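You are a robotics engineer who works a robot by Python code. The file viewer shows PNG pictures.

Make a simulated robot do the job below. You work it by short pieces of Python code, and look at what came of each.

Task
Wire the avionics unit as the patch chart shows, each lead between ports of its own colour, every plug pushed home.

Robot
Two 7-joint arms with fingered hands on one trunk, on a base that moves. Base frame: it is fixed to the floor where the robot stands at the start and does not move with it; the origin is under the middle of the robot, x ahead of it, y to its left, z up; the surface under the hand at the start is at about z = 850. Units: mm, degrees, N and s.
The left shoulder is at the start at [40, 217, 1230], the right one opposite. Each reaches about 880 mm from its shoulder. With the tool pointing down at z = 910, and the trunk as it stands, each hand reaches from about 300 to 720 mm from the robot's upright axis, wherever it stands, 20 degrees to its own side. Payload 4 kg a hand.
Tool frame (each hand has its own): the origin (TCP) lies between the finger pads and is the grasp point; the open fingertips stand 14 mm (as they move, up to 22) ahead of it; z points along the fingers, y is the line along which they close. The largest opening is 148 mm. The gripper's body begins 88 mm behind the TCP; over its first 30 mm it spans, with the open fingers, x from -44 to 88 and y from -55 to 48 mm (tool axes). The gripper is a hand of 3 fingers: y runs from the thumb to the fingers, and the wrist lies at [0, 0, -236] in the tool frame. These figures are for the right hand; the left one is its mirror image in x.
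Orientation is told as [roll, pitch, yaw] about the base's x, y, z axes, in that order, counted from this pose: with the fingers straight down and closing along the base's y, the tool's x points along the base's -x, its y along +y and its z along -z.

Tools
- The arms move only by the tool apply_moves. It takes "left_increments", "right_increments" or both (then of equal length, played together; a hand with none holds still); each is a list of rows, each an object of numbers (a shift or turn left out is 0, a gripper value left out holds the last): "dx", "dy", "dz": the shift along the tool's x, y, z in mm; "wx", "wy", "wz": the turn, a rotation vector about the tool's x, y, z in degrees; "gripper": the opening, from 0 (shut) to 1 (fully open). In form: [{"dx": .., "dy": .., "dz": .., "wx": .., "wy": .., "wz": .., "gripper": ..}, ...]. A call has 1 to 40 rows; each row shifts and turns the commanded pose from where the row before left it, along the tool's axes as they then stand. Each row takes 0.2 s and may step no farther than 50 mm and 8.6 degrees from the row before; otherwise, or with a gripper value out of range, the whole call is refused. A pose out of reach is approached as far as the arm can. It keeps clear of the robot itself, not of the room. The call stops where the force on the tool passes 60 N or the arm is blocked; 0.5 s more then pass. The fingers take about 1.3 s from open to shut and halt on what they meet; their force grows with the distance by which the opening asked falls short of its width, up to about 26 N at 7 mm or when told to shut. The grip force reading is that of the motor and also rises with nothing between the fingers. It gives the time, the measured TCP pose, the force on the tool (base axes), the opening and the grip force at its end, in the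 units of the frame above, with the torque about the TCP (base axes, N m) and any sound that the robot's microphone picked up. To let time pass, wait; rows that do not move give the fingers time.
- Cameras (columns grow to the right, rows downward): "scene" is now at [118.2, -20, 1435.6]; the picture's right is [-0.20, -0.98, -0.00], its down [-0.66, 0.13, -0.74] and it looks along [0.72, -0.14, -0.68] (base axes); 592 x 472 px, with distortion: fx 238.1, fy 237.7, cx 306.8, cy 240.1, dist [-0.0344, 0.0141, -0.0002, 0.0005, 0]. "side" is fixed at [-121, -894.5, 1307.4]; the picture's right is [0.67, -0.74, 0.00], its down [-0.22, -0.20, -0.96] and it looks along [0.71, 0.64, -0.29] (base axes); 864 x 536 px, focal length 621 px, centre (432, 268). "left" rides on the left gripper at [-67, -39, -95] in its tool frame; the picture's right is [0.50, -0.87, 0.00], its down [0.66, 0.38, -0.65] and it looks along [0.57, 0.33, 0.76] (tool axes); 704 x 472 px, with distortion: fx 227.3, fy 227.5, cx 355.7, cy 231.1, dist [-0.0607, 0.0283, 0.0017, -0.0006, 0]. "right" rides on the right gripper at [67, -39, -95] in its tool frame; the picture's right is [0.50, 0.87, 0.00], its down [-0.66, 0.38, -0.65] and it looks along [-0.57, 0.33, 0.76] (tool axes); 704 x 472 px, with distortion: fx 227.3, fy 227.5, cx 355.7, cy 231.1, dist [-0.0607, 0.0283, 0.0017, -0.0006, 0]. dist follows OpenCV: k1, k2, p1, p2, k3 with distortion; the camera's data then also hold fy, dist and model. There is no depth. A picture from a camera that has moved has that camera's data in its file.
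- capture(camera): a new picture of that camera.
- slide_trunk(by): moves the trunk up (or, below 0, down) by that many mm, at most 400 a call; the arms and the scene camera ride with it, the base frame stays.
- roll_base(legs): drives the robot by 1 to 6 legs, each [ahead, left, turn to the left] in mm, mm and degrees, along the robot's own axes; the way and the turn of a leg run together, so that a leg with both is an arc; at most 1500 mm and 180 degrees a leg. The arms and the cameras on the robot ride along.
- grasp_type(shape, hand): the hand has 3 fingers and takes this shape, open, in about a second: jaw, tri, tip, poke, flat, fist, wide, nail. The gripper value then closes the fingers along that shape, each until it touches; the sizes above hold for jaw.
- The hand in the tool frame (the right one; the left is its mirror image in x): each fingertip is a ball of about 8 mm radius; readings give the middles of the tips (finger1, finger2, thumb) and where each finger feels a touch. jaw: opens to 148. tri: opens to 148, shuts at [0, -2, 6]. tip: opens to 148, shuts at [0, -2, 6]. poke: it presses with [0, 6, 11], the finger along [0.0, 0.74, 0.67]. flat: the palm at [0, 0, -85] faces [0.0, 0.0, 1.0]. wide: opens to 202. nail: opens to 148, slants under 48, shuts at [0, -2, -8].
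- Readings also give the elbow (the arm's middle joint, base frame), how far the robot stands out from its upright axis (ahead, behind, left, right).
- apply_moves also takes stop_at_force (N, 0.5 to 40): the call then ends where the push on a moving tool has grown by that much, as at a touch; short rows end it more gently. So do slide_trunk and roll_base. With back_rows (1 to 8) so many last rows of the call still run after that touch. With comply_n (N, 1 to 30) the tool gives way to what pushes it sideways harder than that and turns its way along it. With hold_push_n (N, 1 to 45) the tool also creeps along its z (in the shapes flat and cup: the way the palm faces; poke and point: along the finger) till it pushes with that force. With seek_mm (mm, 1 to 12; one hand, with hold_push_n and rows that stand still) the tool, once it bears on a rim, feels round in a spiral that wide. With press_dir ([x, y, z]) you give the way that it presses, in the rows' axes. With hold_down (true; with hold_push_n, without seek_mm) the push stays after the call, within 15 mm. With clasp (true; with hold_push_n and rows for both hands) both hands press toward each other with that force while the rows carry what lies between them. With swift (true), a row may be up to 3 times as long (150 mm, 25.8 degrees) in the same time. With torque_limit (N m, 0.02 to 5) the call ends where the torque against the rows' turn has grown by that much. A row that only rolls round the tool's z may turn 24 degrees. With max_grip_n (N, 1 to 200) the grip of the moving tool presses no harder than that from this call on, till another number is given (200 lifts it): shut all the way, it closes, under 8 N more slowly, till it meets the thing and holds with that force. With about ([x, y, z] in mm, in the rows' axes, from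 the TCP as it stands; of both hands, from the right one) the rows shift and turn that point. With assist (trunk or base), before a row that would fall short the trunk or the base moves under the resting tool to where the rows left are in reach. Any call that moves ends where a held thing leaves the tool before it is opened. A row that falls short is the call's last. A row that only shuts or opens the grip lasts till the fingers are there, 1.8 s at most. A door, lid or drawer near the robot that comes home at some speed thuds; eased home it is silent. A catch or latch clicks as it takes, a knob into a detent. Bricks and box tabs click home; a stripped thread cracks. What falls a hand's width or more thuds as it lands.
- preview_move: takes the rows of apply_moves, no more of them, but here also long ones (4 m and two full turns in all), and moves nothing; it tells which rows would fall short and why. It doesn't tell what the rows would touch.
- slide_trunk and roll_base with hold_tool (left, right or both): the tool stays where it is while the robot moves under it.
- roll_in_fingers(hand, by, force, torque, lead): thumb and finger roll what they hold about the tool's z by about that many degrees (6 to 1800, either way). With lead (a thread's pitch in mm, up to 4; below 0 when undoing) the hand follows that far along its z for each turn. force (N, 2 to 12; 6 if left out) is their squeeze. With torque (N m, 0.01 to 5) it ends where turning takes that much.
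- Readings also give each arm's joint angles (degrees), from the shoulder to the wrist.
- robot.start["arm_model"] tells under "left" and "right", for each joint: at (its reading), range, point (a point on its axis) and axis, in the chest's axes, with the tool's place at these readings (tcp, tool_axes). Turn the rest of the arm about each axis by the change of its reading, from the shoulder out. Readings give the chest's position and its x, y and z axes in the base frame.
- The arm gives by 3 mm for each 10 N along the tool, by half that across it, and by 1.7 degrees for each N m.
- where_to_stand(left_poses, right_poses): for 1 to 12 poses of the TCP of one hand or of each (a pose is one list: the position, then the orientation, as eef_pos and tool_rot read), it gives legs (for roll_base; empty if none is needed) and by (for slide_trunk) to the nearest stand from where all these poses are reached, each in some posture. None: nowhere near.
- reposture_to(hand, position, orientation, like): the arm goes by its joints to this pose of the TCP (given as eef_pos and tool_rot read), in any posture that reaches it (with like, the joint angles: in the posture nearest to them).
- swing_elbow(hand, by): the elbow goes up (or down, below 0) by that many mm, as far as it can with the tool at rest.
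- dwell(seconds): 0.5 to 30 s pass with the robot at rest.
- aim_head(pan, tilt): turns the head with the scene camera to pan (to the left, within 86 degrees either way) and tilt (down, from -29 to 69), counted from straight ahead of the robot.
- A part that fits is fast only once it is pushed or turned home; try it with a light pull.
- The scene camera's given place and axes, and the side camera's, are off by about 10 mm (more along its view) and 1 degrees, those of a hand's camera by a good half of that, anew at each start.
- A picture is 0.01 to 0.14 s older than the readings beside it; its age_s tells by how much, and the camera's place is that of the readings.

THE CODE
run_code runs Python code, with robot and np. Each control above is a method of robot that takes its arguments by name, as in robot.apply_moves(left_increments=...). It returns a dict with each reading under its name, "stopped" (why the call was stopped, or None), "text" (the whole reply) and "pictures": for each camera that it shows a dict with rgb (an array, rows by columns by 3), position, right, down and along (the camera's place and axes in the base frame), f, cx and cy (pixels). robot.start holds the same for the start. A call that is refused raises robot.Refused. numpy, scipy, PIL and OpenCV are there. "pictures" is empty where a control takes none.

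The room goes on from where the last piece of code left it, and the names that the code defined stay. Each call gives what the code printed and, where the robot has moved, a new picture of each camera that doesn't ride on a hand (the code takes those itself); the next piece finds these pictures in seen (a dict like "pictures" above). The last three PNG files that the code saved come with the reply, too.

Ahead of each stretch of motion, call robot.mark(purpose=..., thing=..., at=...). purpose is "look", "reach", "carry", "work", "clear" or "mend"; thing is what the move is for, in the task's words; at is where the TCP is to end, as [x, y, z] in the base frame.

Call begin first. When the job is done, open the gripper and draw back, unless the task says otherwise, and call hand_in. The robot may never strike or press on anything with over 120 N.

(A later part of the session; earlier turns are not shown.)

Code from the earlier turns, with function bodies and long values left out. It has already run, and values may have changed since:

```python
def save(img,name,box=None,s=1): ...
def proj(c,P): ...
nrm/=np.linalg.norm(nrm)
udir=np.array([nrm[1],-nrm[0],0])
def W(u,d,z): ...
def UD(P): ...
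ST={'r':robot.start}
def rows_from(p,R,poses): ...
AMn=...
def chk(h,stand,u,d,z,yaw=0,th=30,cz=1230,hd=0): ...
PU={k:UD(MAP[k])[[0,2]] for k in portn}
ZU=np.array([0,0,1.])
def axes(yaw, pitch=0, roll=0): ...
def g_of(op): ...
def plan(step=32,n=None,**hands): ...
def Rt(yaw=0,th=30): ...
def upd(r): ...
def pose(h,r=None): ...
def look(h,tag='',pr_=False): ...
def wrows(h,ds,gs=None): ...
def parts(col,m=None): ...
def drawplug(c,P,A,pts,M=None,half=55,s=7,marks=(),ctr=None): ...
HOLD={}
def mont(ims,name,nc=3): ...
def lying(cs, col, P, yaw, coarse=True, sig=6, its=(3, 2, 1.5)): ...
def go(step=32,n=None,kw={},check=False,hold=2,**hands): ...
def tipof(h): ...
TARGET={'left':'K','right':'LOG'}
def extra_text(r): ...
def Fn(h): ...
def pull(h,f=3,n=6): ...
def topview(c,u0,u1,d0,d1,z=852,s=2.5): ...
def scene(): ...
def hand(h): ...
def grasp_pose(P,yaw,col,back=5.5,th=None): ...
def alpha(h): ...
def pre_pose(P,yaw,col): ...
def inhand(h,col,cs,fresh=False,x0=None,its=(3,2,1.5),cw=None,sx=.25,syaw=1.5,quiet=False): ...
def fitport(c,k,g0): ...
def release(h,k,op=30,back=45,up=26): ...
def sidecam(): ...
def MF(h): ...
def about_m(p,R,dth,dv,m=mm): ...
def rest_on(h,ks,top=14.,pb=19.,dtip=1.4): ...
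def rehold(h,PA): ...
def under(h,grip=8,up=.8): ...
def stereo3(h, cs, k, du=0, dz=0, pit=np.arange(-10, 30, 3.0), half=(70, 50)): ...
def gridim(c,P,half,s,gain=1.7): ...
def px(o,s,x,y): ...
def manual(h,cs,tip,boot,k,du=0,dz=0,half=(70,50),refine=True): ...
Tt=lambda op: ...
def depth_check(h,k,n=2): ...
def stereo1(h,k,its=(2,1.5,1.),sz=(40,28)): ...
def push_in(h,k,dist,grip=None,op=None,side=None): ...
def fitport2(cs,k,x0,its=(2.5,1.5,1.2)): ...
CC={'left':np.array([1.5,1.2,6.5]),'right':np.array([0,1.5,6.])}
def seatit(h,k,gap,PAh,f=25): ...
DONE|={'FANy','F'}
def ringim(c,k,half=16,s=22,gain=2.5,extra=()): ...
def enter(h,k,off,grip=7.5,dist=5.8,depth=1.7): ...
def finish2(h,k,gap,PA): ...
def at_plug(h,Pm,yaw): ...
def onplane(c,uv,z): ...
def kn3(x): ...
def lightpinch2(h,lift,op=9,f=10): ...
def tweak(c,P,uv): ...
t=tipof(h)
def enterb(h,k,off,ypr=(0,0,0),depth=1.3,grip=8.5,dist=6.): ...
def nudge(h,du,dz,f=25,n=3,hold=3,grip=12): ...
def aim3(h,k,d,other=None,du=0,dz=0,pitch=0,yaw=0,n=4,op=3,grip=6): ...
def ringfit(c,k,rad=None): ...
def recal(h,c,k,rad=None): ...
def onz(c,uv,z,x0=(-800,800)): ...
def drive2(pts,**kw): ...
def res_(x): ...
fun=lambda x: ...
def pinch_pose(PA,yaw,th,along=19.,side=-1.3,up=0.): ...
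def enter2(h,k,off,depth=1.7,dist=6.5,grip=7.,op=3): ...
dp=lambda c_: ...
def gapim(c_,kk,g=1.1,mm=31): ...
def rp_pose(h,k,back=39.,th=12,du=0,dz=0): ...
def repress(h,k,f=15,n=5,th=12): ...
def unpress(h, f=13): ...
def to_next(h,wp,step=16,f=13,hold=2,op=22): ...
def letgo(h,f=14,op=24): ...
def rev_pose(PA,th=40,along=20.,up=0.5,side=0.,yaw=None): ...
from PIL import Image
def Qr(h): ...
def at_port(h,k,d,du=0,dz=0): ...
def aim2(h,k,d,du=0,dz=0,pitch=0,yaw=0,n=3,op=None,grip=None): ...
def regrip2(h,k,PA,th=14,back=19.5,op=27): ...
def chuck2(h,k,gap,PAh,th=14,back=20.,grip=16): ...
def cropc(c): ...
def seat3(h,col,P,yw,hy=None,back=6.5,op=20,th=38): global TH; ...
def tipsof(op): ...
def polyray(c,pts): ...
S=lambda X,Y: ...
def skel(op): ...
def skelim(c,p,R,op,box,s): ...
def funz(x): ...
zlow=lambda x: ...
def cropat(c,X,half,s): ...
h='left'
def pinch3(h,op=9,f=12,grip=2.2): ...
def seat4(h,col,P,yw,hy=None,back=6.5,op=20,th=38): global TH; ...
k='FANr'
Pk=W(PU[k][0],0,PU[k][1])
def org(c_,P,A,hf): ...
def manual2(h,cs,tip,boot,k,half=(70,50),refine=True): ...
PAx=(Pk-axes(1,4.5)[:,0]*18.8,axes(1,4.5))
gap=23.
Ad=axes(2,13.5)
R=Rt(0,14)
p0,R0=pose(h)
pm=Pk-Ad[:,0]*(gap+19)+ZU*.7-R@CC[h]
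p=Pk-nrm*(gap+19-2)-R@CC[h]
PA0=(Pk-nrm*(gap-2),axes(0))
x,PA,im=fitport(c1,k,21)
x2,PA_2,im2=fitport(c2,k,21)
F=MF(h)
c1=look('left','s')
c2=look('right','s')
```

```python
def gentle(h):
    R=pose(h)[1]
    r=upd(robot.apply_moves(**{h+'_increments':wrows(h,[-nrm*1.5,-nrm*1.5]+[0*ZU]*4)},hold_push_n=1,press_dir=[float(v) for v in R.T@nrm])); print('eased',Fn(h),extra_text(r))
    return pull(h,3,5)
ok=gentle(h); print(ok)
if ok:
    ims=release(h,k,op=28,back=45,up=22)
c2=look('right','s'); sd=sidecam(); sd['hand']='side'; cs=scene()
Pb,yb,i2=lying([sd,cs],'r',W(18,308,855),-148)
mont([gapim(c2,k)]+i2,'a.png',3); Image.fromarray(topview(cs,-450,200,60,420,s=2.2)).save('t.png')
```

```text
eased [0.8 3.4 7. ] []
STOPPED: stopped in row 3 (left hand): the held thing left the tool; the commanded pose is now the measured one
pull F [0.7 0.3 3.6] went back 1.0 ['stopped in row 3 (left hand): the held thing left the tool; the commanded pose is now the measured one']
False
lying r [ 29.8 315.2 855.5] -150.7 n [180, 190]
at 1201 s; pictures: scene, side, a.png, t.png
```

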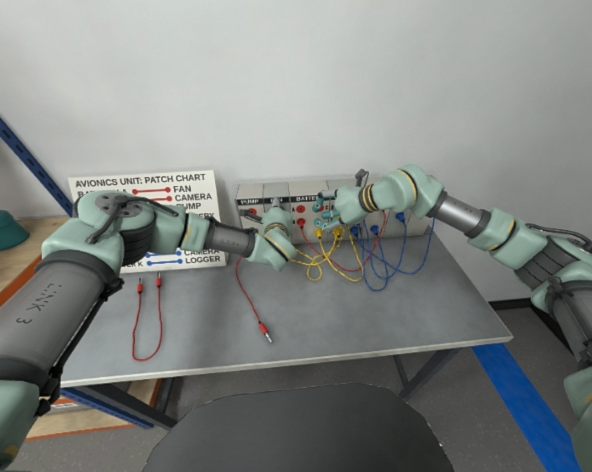

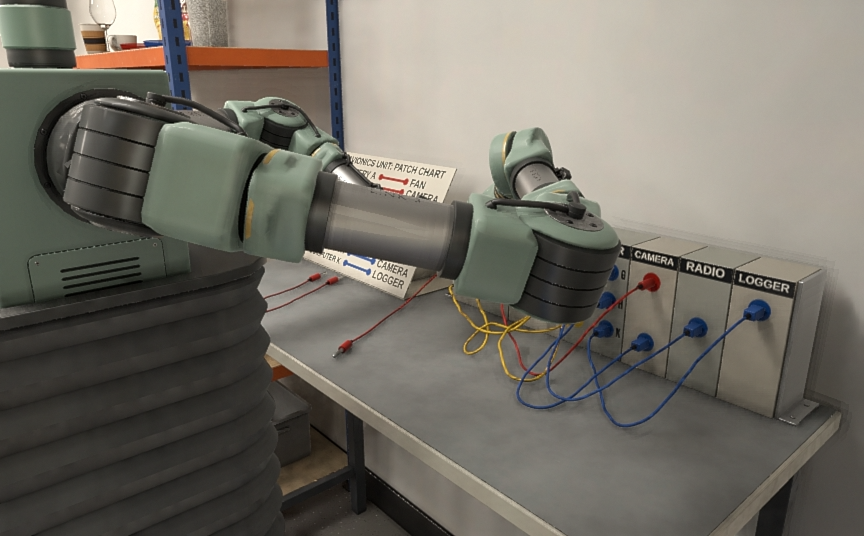

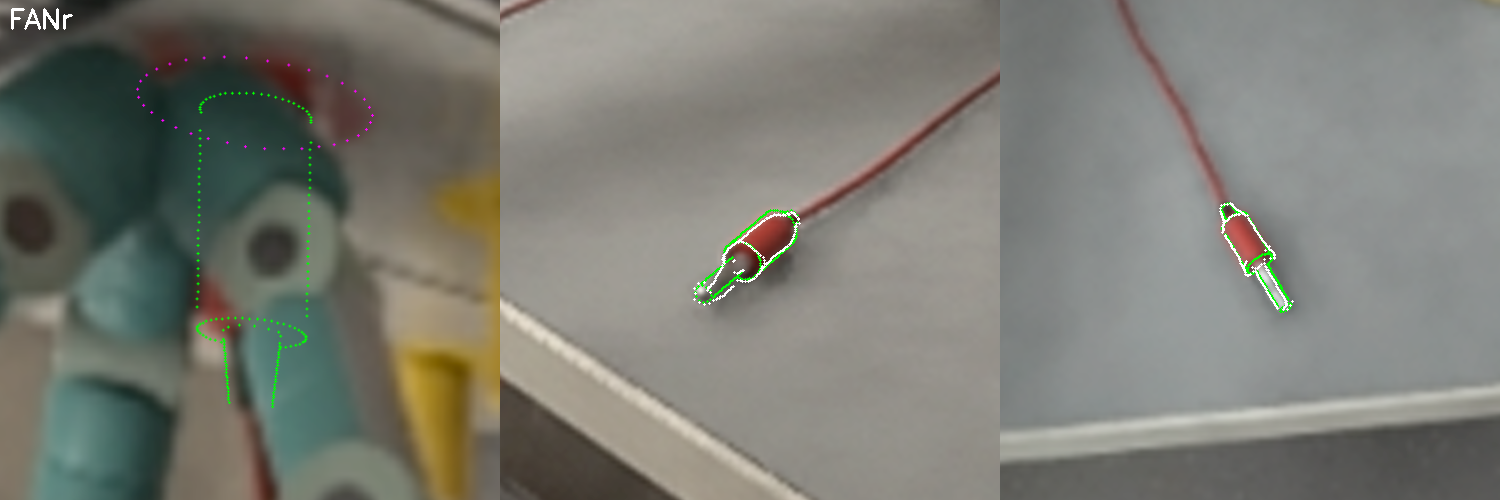

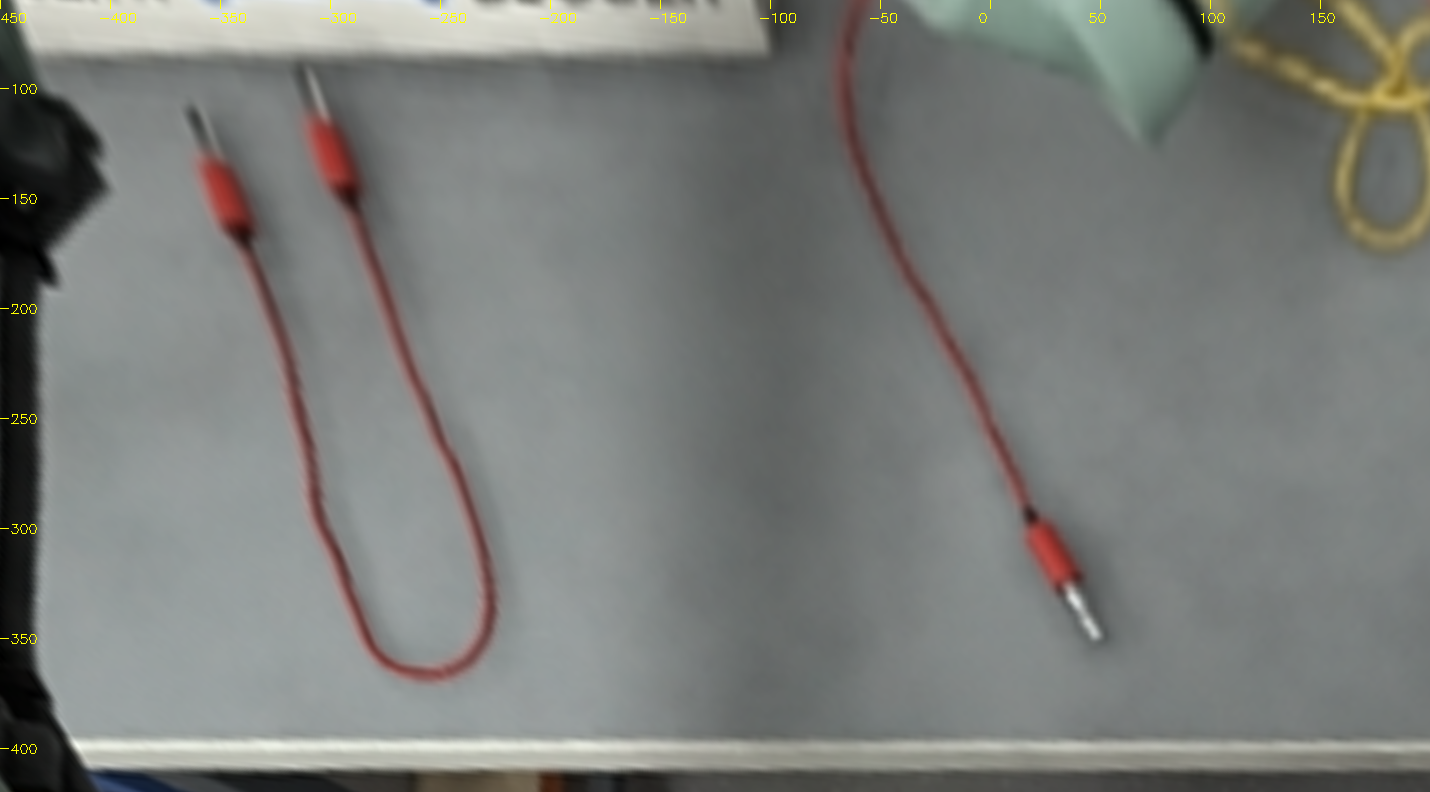

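```python
hand(h); p0,R0=pose(h)
robot.mark(purpose='clear',thing='red plug in FAN',at=list(p0-nrm*60+ZU*26))
r=upd(robot.apply_moves(left_increments=wrows(h,[ZU*5-nrm*1,ZU*7-nrm*8,ZU*7-nrm*18,ZU*5-nrm*20,ZU*2-nrm*13,0*ZU],[None,None,g_of(21),None,None,None]),max_grip_n=12)); hand(h); print(extra_text(r))
HOLD.pop(h,None); DONE.add(k); TARGET.pop(h,None)
c1=look('left','rel'); c2=look('right','s')
mont([gapim(c1,k),gapim(c2,k),gapim(c2,'B')],'a.png',3); print(UD(pose(h)[0]))
```

```text
tips [[-6.1, -1.3, 4.4], [5.6, 0.1, 6.8], [0.1, -9.1, 3.8]] touch None gf 25.8 F [-0.4, -0.7, 3.6] 
 tips [[-16.4, 8.3, 5.5], [16.7, 9.0, 5.7], [-0.1, -19.3, 6.0]] touch None gf 0.0 F [-0.2, -0.2, -0.3] 
[]
[  80.5   78.5 1035.5]
at 1203 s; pictures: scene, side, a.png
```

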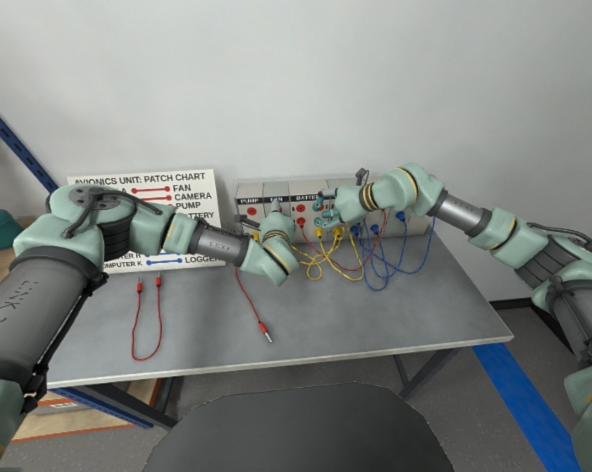

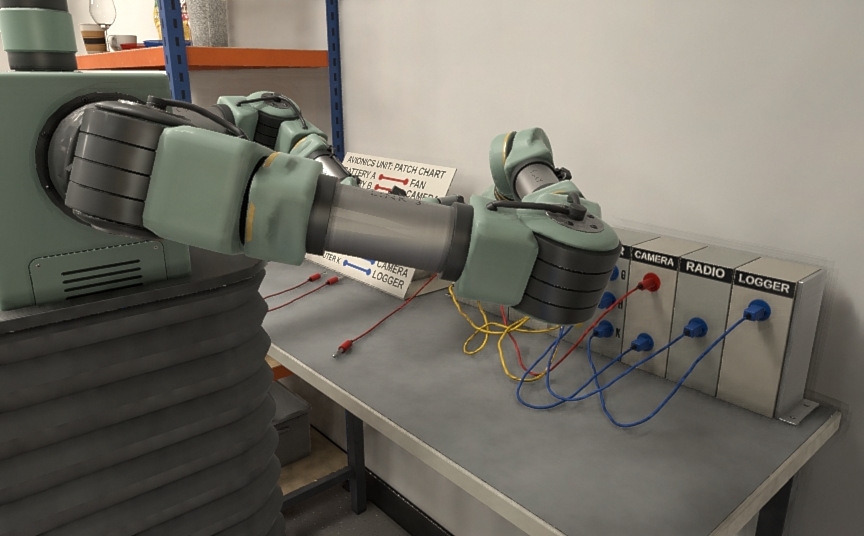

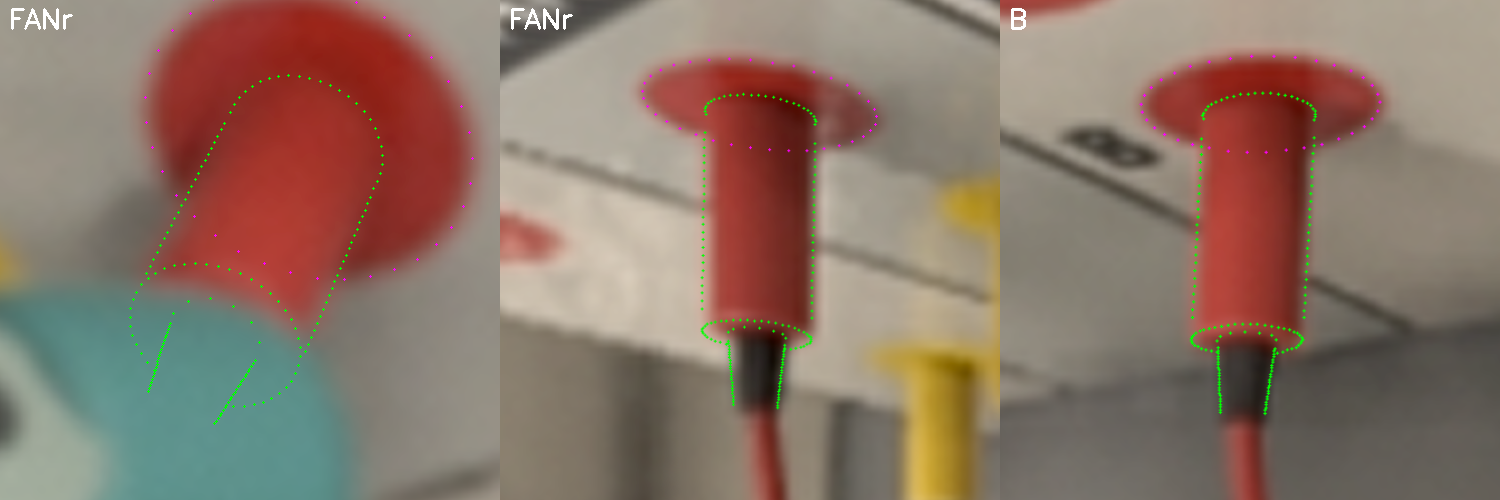

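```python
pg,Rg=grasp_pose(Pb,yb,'r',5.5,37); g=UD(pg); print(g, ST['r']['left_joint angles'], ST['r']['chest position'], AMn['left'][5])
for hd in (0,-15,-30,-45):
    for bu in (100,0,-100,-200):
        out=[]
        for yw in (-150,-140,-130):
            ok,q,el,sv,mg=chk('left',(bu,737),g[0],g[1],g[2],yw,37,hd=hd); out.append((yw,bool(ok),mg,float(sv)))
        print(hd,bu,out,q,el)
```

```text
[ 27.1 310.5 867.6] [92.2, 12.0, -118.8, 103.1, 39.8, -102.7, -30.2] [95.2, -146.1, 1225.8] [[ -66.  170.]
 [ -23.  147.]
 [-147.  147.]
 [   2.  144.]
 [-164.  164.]
 [-164.  164.]
 [-172.  172.]]
0 100 [(-150, True, 15, 0.2), (-140, True, 29, 0.24), (-130, True, 42, 0.27)] [  68.   31.  -93.   72.  -75.   90. -130.] [ 341.  378. 1107.]
0 0 [(-150, True, 21, 0.17), (-140, True, 36, 0.22), (-130, True, 42, 0.25)] [  69.   19.  -95.   69.  -72.   82. -121.] [ 366.  308. 1102.]
0 -100 [(-150, False, 6, 0.01), (-140, True, 20, 0.16), (-130, True, 28, 0.22)] [  69.    5.  -96.   58.  -70.   79. -117.] [ 377.  220. 1098.]
0 -200 [(-150, False, 0, 0.04), (-140, False, 0, 0.04), (-130, True, 9, 0.11)] [  67.  -14.  -94.   33.  -73.   86. -123.] [ 355.  100. 1097.]
-15 100 [(-150, True, 28, 0.29), (-140, True, 39, 0.3), (-130, True, 50, 0.31)] [  63.   52.  -91.   88.  -71.   78. -122.] [ 256.  489. 1120.]
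-15 0 [(-150, True, 37, 0.27), (-140, True, 49, 0.29), (-130, True, 52, 0.3)] [  67.   40.  -95.   86.  -68.   69. -112.] [ 309.  431. 1113.]
-15 -100 [(-150, True, 38, 0.22), (-140, True, 44, 0.25), (-130, True, 49, 0.27)] [  70.   27.  -98.   78.  -64.   64. -106.] [ 353.  354. 1111.]
-15 -200 [(-150, True, 17, 0.08), (-140, True, 28, 0.18), (-130, True, 34, 0.23)] [  70.   11.  -98.   63.  -62.   64. -106.] [ 377.  259. 1105.]
-30 100 [(-150, True, 34, 0.32), (-140, True, 42, 0.33), (-130, True, 45, 0.32)] [  54.   73.  -88.   99.  -63.   67. -123.] [ 146.  558. 1153.]
-30 0 [(-150, True, 44, 0.31), (-140, True, 51, 0.32), (-130, True, 45, 0.3)] [  61.   61.  -93.   99.  -64.   59. -108.] [ 213.  523. 1133.]
-30 -100 [(-150, True, 50, 0.28), (-140, True, 53, 0.29), (-130, True, 49, 0.28)] [ 68.  47. -98.  93. -61.  52. -99.] [ 284.  466. 1126.]
-30 -200 [(-150, True, 45, 0.23), (-140, True, 51, 0.26), (-130, True, 45, 0.26)] [  72.   32. -102.   82.  -57.   49.  -97.] [ 341.  388. 1123.]
-45 100 [(-150, True, 30, 0.34), (-140, True, 34, 0.33), (-130, True, 36, 0.29)] [  45.   91.  -93.  106.  -43.   55. -136.] [  49.  584. 1214.]
-45 0 [(-150, True, 45, 0.33), (-140, True, 41, 0.31), (-130, True, 35, 0.27)] [  50.   81.  -89.  109.  -53.   48. -114.] [ 103.  573. 1174.]
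-45 -100 [(-150, True, 52, 0.31), (-140, True, 45, 0.3), (-130, True, 39, 0.25)] [ 61.  68. -95. 105. -58.  42. -98.] [ 180.  544. 1147.]
-45 -200 [(-150, True, 55, 0.28), (-140, True, 52, 0.28), (-130, True, 45, 0.24)] [  69.   53. -102.   96.  -55.   38.  -92.] [ 261.  492. 1140.]
at 1203 s; pictures: none, as the robot has not moved
```

```python
TH=37; hy=-146
pp,Rp=pre_pose(Pb,hy,'r'); pp=pp+axes(hy)[:,0]*7+ZU*6
p0,R0=pose(h)
wp=[(W(70,150,1030),Rt(-35,24)),(W(40,235,990),Rt(-90,34)),(pp+ZU*28-udir*1,Rt(hy+10,37)),(pp,Rp)]
rows=plan(28,None,left=dict(wp=wp)); n=len(rows['left_increments']); print(n)
t=robot.preview_move(**rows); print(t['text'])
pg,Rg=grasp_pose(Pb,hy,'r',5.5,37)
print(robot.preview_move(left_increments=rows_from(p0,R0,wp+[(pg,Rg)]))['text'])
```

```text
41
Traceback (most recent call last):
  File "code422", line 6, in <module>
    t=robot.preview_move(**rows); print(t['text'])
Refused: the rows must be a list of 1 to 40 entries
at 1203 s; pictures: none, as the robot has not moved
```

```python
rows=plan(33,None,left=dict(wp=wp)); n=len(rows['left_increments']); print(n)
t=robot.preview_move(**rows); print(t['text'])
pg,Rg=grasp_pose(Pb,hy,'r',5.5,37)
print(robot.preview_move(left_increments=rows_from(p0,R0,wp+[(pg,Rg)]))['text'])
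```

```text
35
every row is in reach
left fingertips at the last pose, as now bent (base frame): [[549.0, -127.0, 880.0], [534.0, -99.0, 880.0], [526.0, -121.0, 902.0]]
every row is in reach
left fingertips at the last pose, as now bent (base frame): [[532.0, -136.0, 857.0], [517.0, -108.0, 857.0], [509.0, -130.0, 879.0]]
at 1203 s; pictures: scene, side
```

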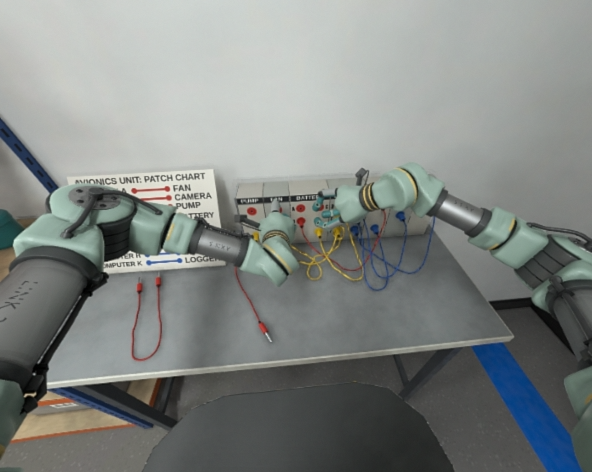

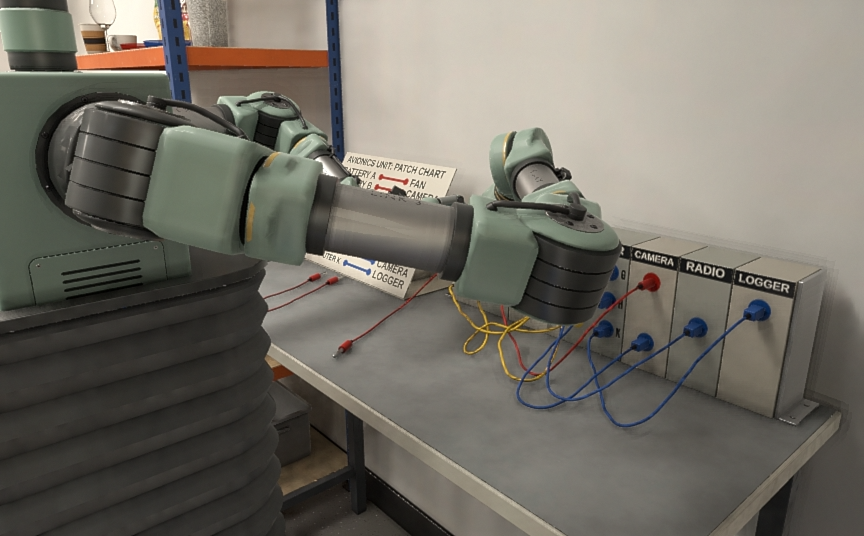

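```python
robot.mark(purpose='reach',thing='red plug for BATTERY A',at=list(pg))
pr_,Rr_=pose('right')
r=go(33,kw=dict(max_grip_n=3),left=dict(wp=wp),right=dict(wp=[(pr_+udir*74,Rr_)])); hand(h); print(extra_text(r)); print(r['left_joint angles'],UD(r['left_elbow']))
c1=look('left','pre'); Pb2,yb2,ims=lying([c1],'r',Pb,yb,coarse=False,its=(6,4,3,2,1.5)); mont(ims,'a.png'); save(c1['rgb'],'l.png',s=2)
```

```text
tips [[-16.4, 8.3, 5.5], [16.7, 9.0, 5.7], [-0.1, -19.3, 6.0]] touch None gf 0.0 F [0.4, -0.5, 0.9] 
[]
[83.6, 20.1, -120.8, 60.0, -59.1, 100.7, -156.7] [-217.   349.1 1175.6]
lying r [ 29.6 317.2 855.5] -150.4 n [105]
at 1211 s; pictures: scene, side, a.png, l.png
```

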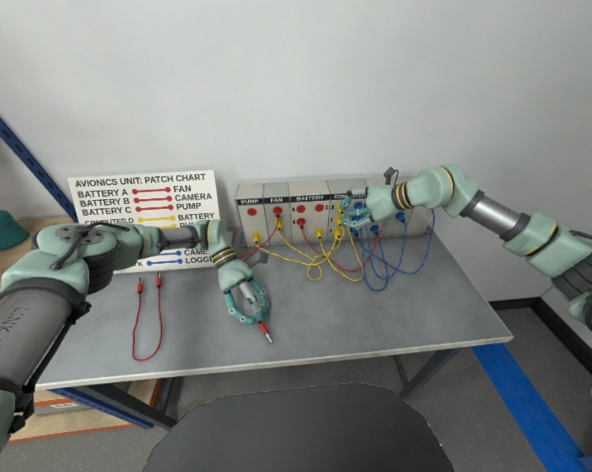

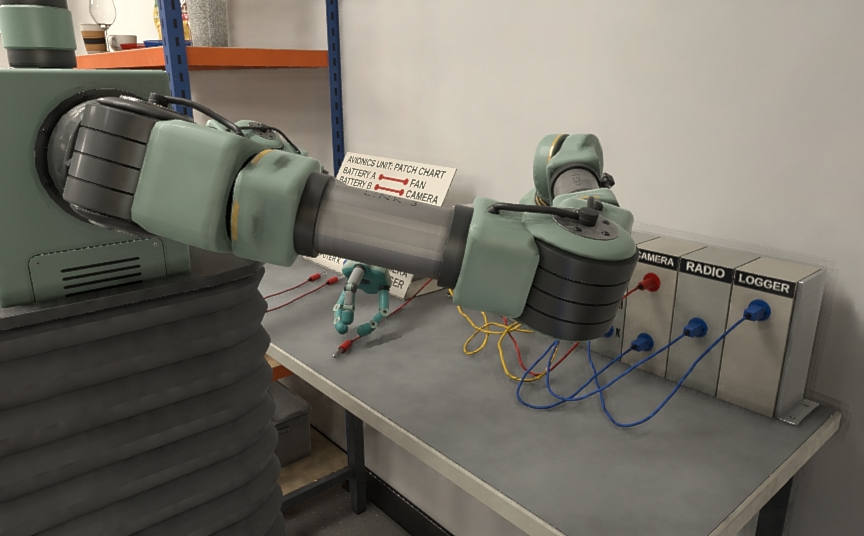

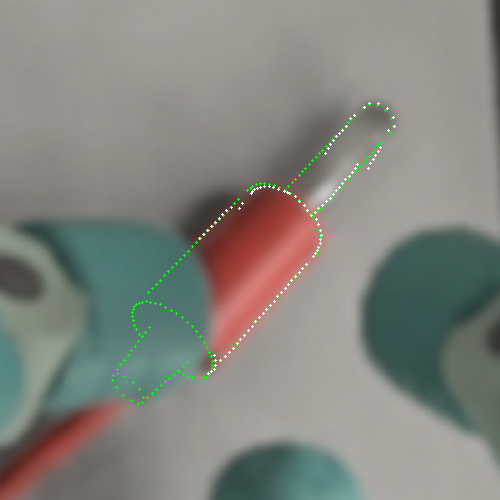

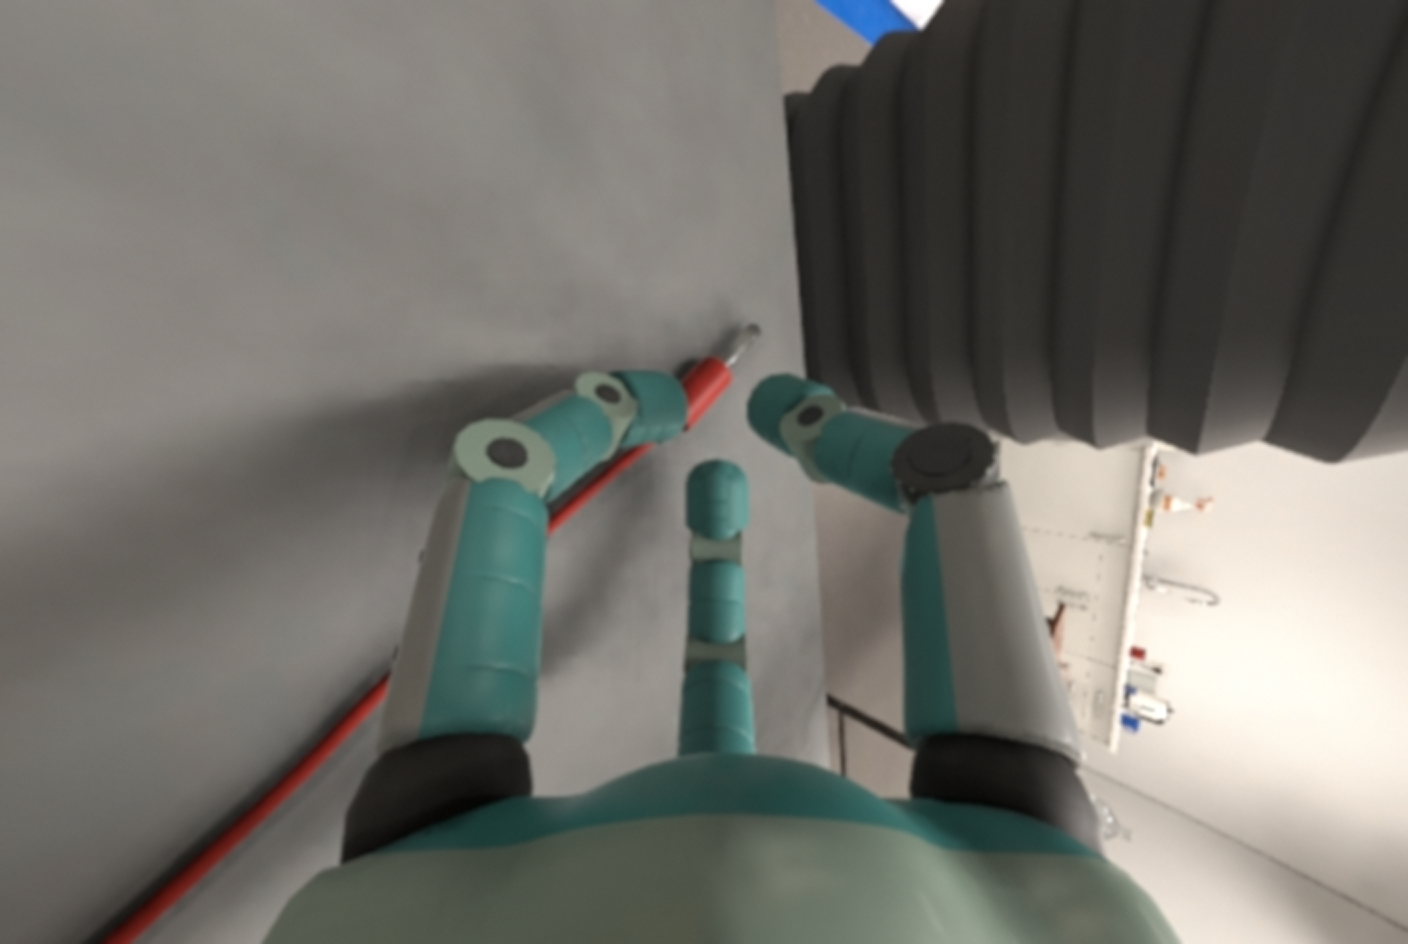

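```python
ok,ims=seat4(h,'r',Pb2,yb2,hy=-148,back=5.5,th=37)
if ok:
    free=pinch3(h,op=8.5); print('thumb free',free)
    c=look(h,'closed'); ims+=inhand(h,'r',[c],fresh=True); alpha(h)
mont(ims,'a.png',2)
```

```text
lying r [ 28.5 318.1 855.5] -150.6 n [143]
seat: plug from pinch [ 5.7 -1.5 -3.1] z 0.9
 tips [[-16.4, 8.1, 5.9], [15.6, 8.2, 5.7], [-0.1, -19.3, 6.0]] touch [[-19.4, 15.2, 11.2], [19.4, 15.2, 11.4], None] gf 0.2 F [0.0, -0.1, 3.1] 
 tips [[-15.0, 6.8, 5.1], [16.3, 7.2, 4.4], [-0.1, -19.3, 6.0]] touch [[-17.6, 13.8, 9.7], [19.1, 13.8, 10.0], None] gf 0.2 F [-0.5, 0.6, 11.1] 
 tips [[-13.8, 3.8, 3.8], [13.0, 3.2, 5.1], [0.3, -13.1, 4.3]] touch [[-13.3, 8.5, 8.4], [12.5, 7.8, 9.0], None] gf 2.3 F [1.5, 0.4, 6.3] 
thumb free True
left in tool [ 2.  -5.8 22.4 -2.3  1.2  0. ] n [115] | tip udz [ 50.7 354.5 856. ] ypr [-150.     1.2   -0.3]
 tips from plug front (along, side, up) [-20.    1.6   3.8] thumb [-9.8  1.3 16.9] gap 26.8
at 1216 s; pictures: scene, side, a.png
```

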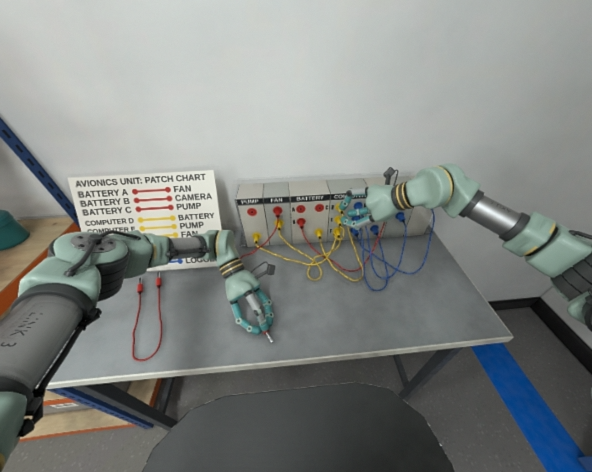

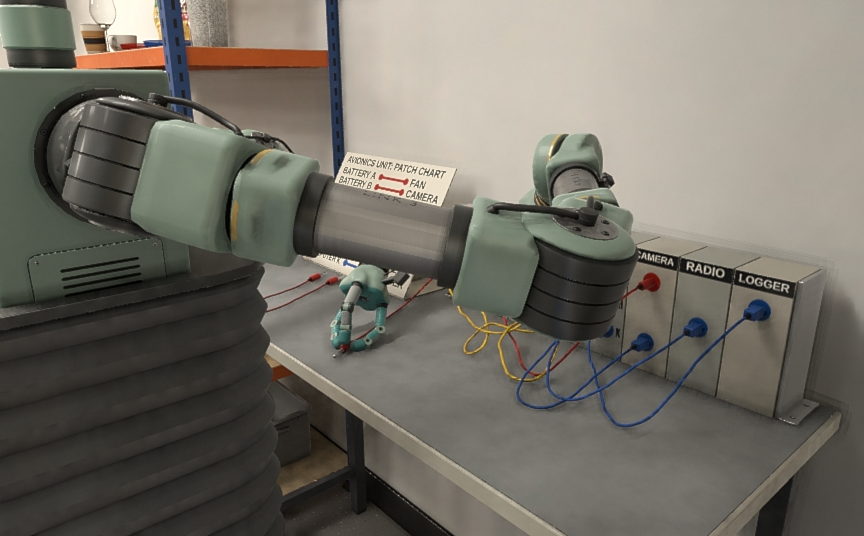

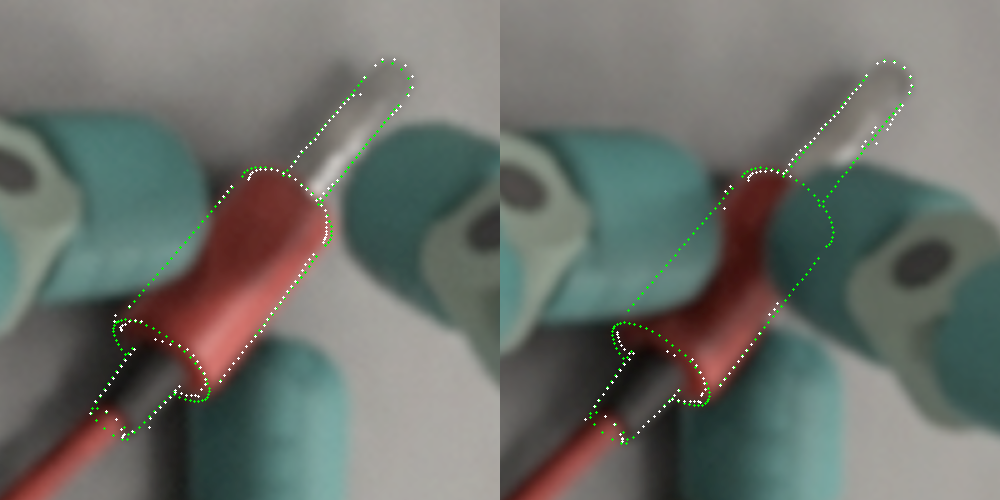

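```python
k='A'; Pk=W(PU[k][0],0,PU[k][1]); O_=np.array([PU[k][0],0,PU[k][1]]); TARGET[h]=k
robot.mark(purpose='carry',thing='red plug for BATTERY A',at=list(at_port(h,k,10)[0]))
r=upd(robot.apply_moves(**{h+'_increments':wrows(h,[ZU*7,ZU*7,ZU*6,0*ZU])},max_grip_n=1.5)); hand(h)
c=look(h,'held'); ims=inhand(h,'r',[c]); alpha(h); mont(ims,'a.png',2); print(UD(pose(h)[0]))
pE,RE=at_port(h,k,15); p0,R0=pose(h)
wp=[(p0+ZU*35+nrm*6,Rt(-140,37)),(W(75,265,950),Rt(-88,37)),(W(128,175,1000),Rt(-30,38)),(pE-nrm*28+ZU*2,RE),(pE,RE)]
rows=plan(33,None,left=dict(wp=wp)); print(len(rows['left_increments']))
```

```text
STOPPED: stopped in row 3 (left hand): the held thing left the tool; the commanded pose is now the measured one
 tips [[-14.3, 6.9, 4.2], [13.3, 5.8, 5.2], [0.3, -13.9, 5.7]] touch [[-6.9, 7.4, 5.7], [6.9, 7.7, 5.6], None] gf 1.2 F [0.3, 0.2, -1.2] 
left in tool [ 1.9 -2.  23.8 -1.9 -0.5  0. ] n [122] | tip udz [ 49.9 352.1 854.5] ypr [-149.6   -0.6   -0.2]
 tips from plug front (along, side, up) [-20.4   1.8   4.7] thumb [-7.5  1.4 20.4] gap 27.6
[ 26.9 310.2 867.6]
37
at 1218 s; pictures: scene, side, a.png
```

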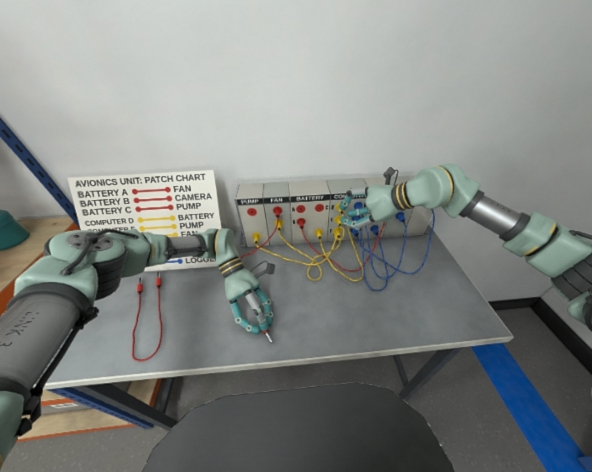

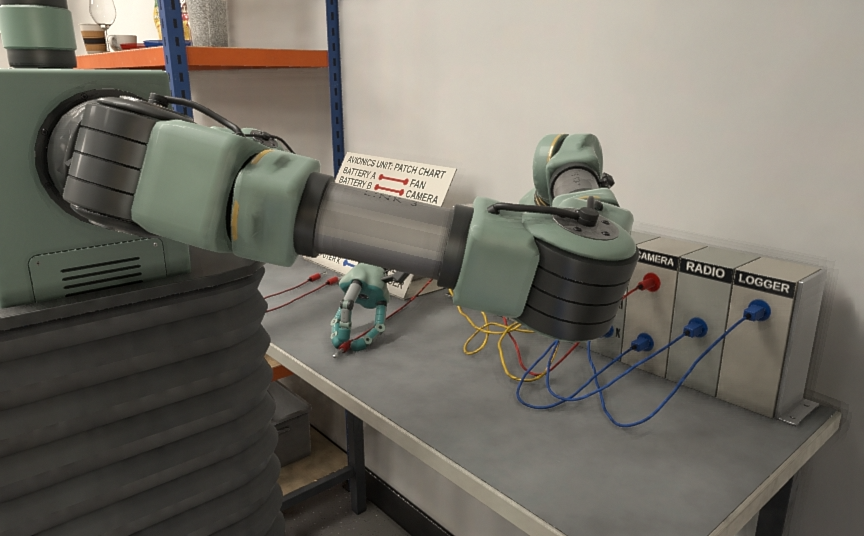

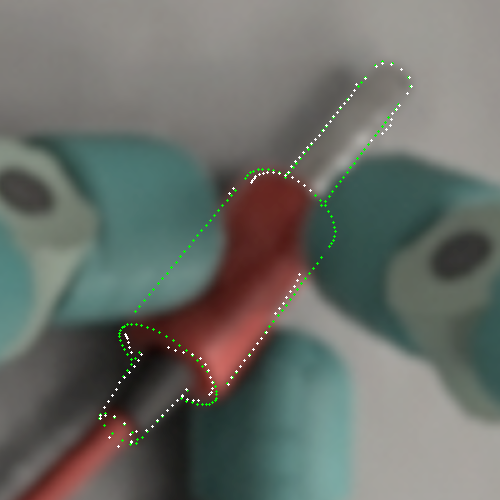

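```python
r=upd(robot.apply_moves(**{h+'_increments':wrows(h,[ZU*4,ZU*7,ZU*8+nrm*2,ZU*6+nrm*2,0*ZU])},max_grip_n=2.1)); hand(h)
c=look(h,'held'); ims=inhand(h,'r',[c]); alpha(h); mont(ims,'a.png',2); print(UD(pose(h)[0]))
```

```text
tips [[-14.3, 6.9, 4.2], [13.3, 5.8, 5.2], [-0.3, -13.0, 4.5]] touch [[-7.5, 8.1, 6.4], [7.0, 6.9, 5.8], None] gf 2.5 F [0.1, 0.2, 0.3] 
left in tool [ 1.7 -3.6 23.5 -0.9  3.7  0. ] n [127] | tip udz [ 51.3 347.9 884.6] ypr [-148.7    3.5   -0.2]
 tips from plug front (along, side, up) [-20.8   1.9   4.8] thumb [-8.3  1.9 19.6] gap 27.6
[ 27.4 305.8 894.3]
at 1223 s; pictures: scene, side, a.png
```

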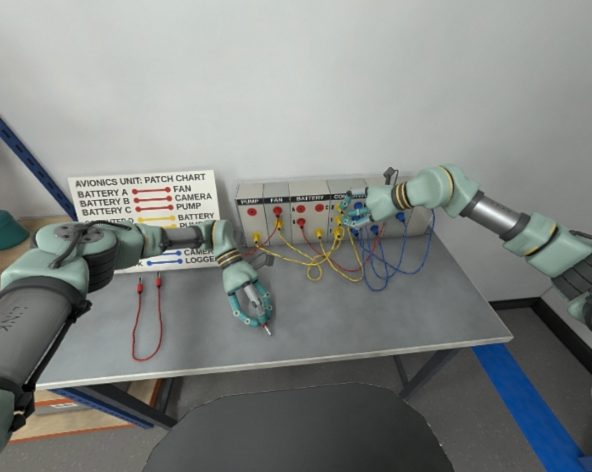

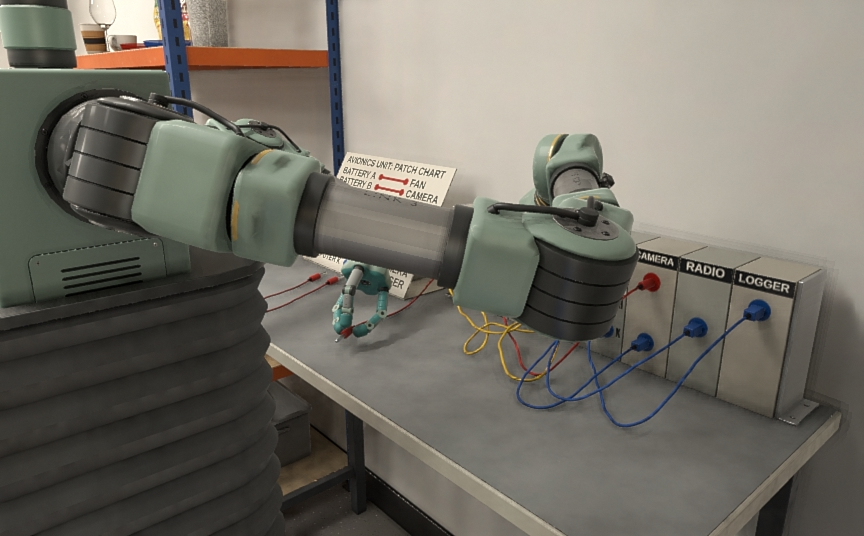

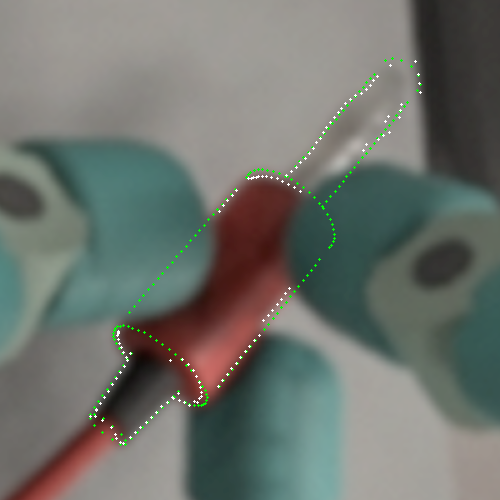

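```python
pE,RE=at_port(h,k,15); p0,R0=pose(h)
wp=[(p0+ZU*18+nrm*8+udir*6,Rt(-136,37)),(W(78,262,955),Rt(-88,38)),(W(128,175,1000),Rt(-30,39)),(pE-nrm*28+ZU*2,RE),(pE,RE)]
r=go(34,left=dict(wp=wp)); hand(h); print(extra_text(r),r['left_joint angles'])
c1=look('left','s'); c2=look('right','s')
inhand(h,'r',[c1]); alpha(h); print(UD(tipof(h))-O_)
a=gridim(c1,Pk-nrm*12,35,10,gain=2); b=gridim(c2,Pk-nrm*20,25,14,gain=2)
mont([a,b],'b.png',2)
print(proj(c1,Pk),proj(c2,Pk),proj(c1,tipof(h)),proj(c2,tipof(h)))
p,R=pose(h); H=HOLD[h]; P=p+R@H['P']; A=R@H['A']; o1,o2=org(c1,P,A,70),org(c2,P,A,50)
mont([drawplug(c_,P,A,parts('r'),half=hf,s=s,marks=[Pk]) for c_,hf,s in((c1,70,5),(c2,50,7))],'a.png',2)
```

```text
tips [[-14.3, 6.9, 4.2], [13.3, 5.8, 5.2], [-0.3, -13.0, 4.5]] touch [[-6.2, 7.9, 6.6], [5.7, 6.8, 5.6], None] gf 2.1 F [-0.3, -0.3, 0.1] 
[] [104.1, -2.2, -124.6, 82.4, 72.7, -69.7, -54.1]
left in tool [ 0.6 -5.7 21.7  2.4 17.5  0. ] n [82] | tip udz [ 147.6   15.8 1003.6] ypr [ 3.  13.6  0.4]
 tips from plug front (along, side, up) [-19.6   1.9   6.8] thumb [-4.   1.3 18.2] gap 27.6
[-4.4 15.8  6.6]
origin 358 138 scale 10
origin 283 100 scale 14
[[402.2 162.6]] [[308.9 105.7]] [[395.7 171.2]] [[300.8 120.7]]
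at 1233 s; pictures: scene, side, b.png, a.png
```

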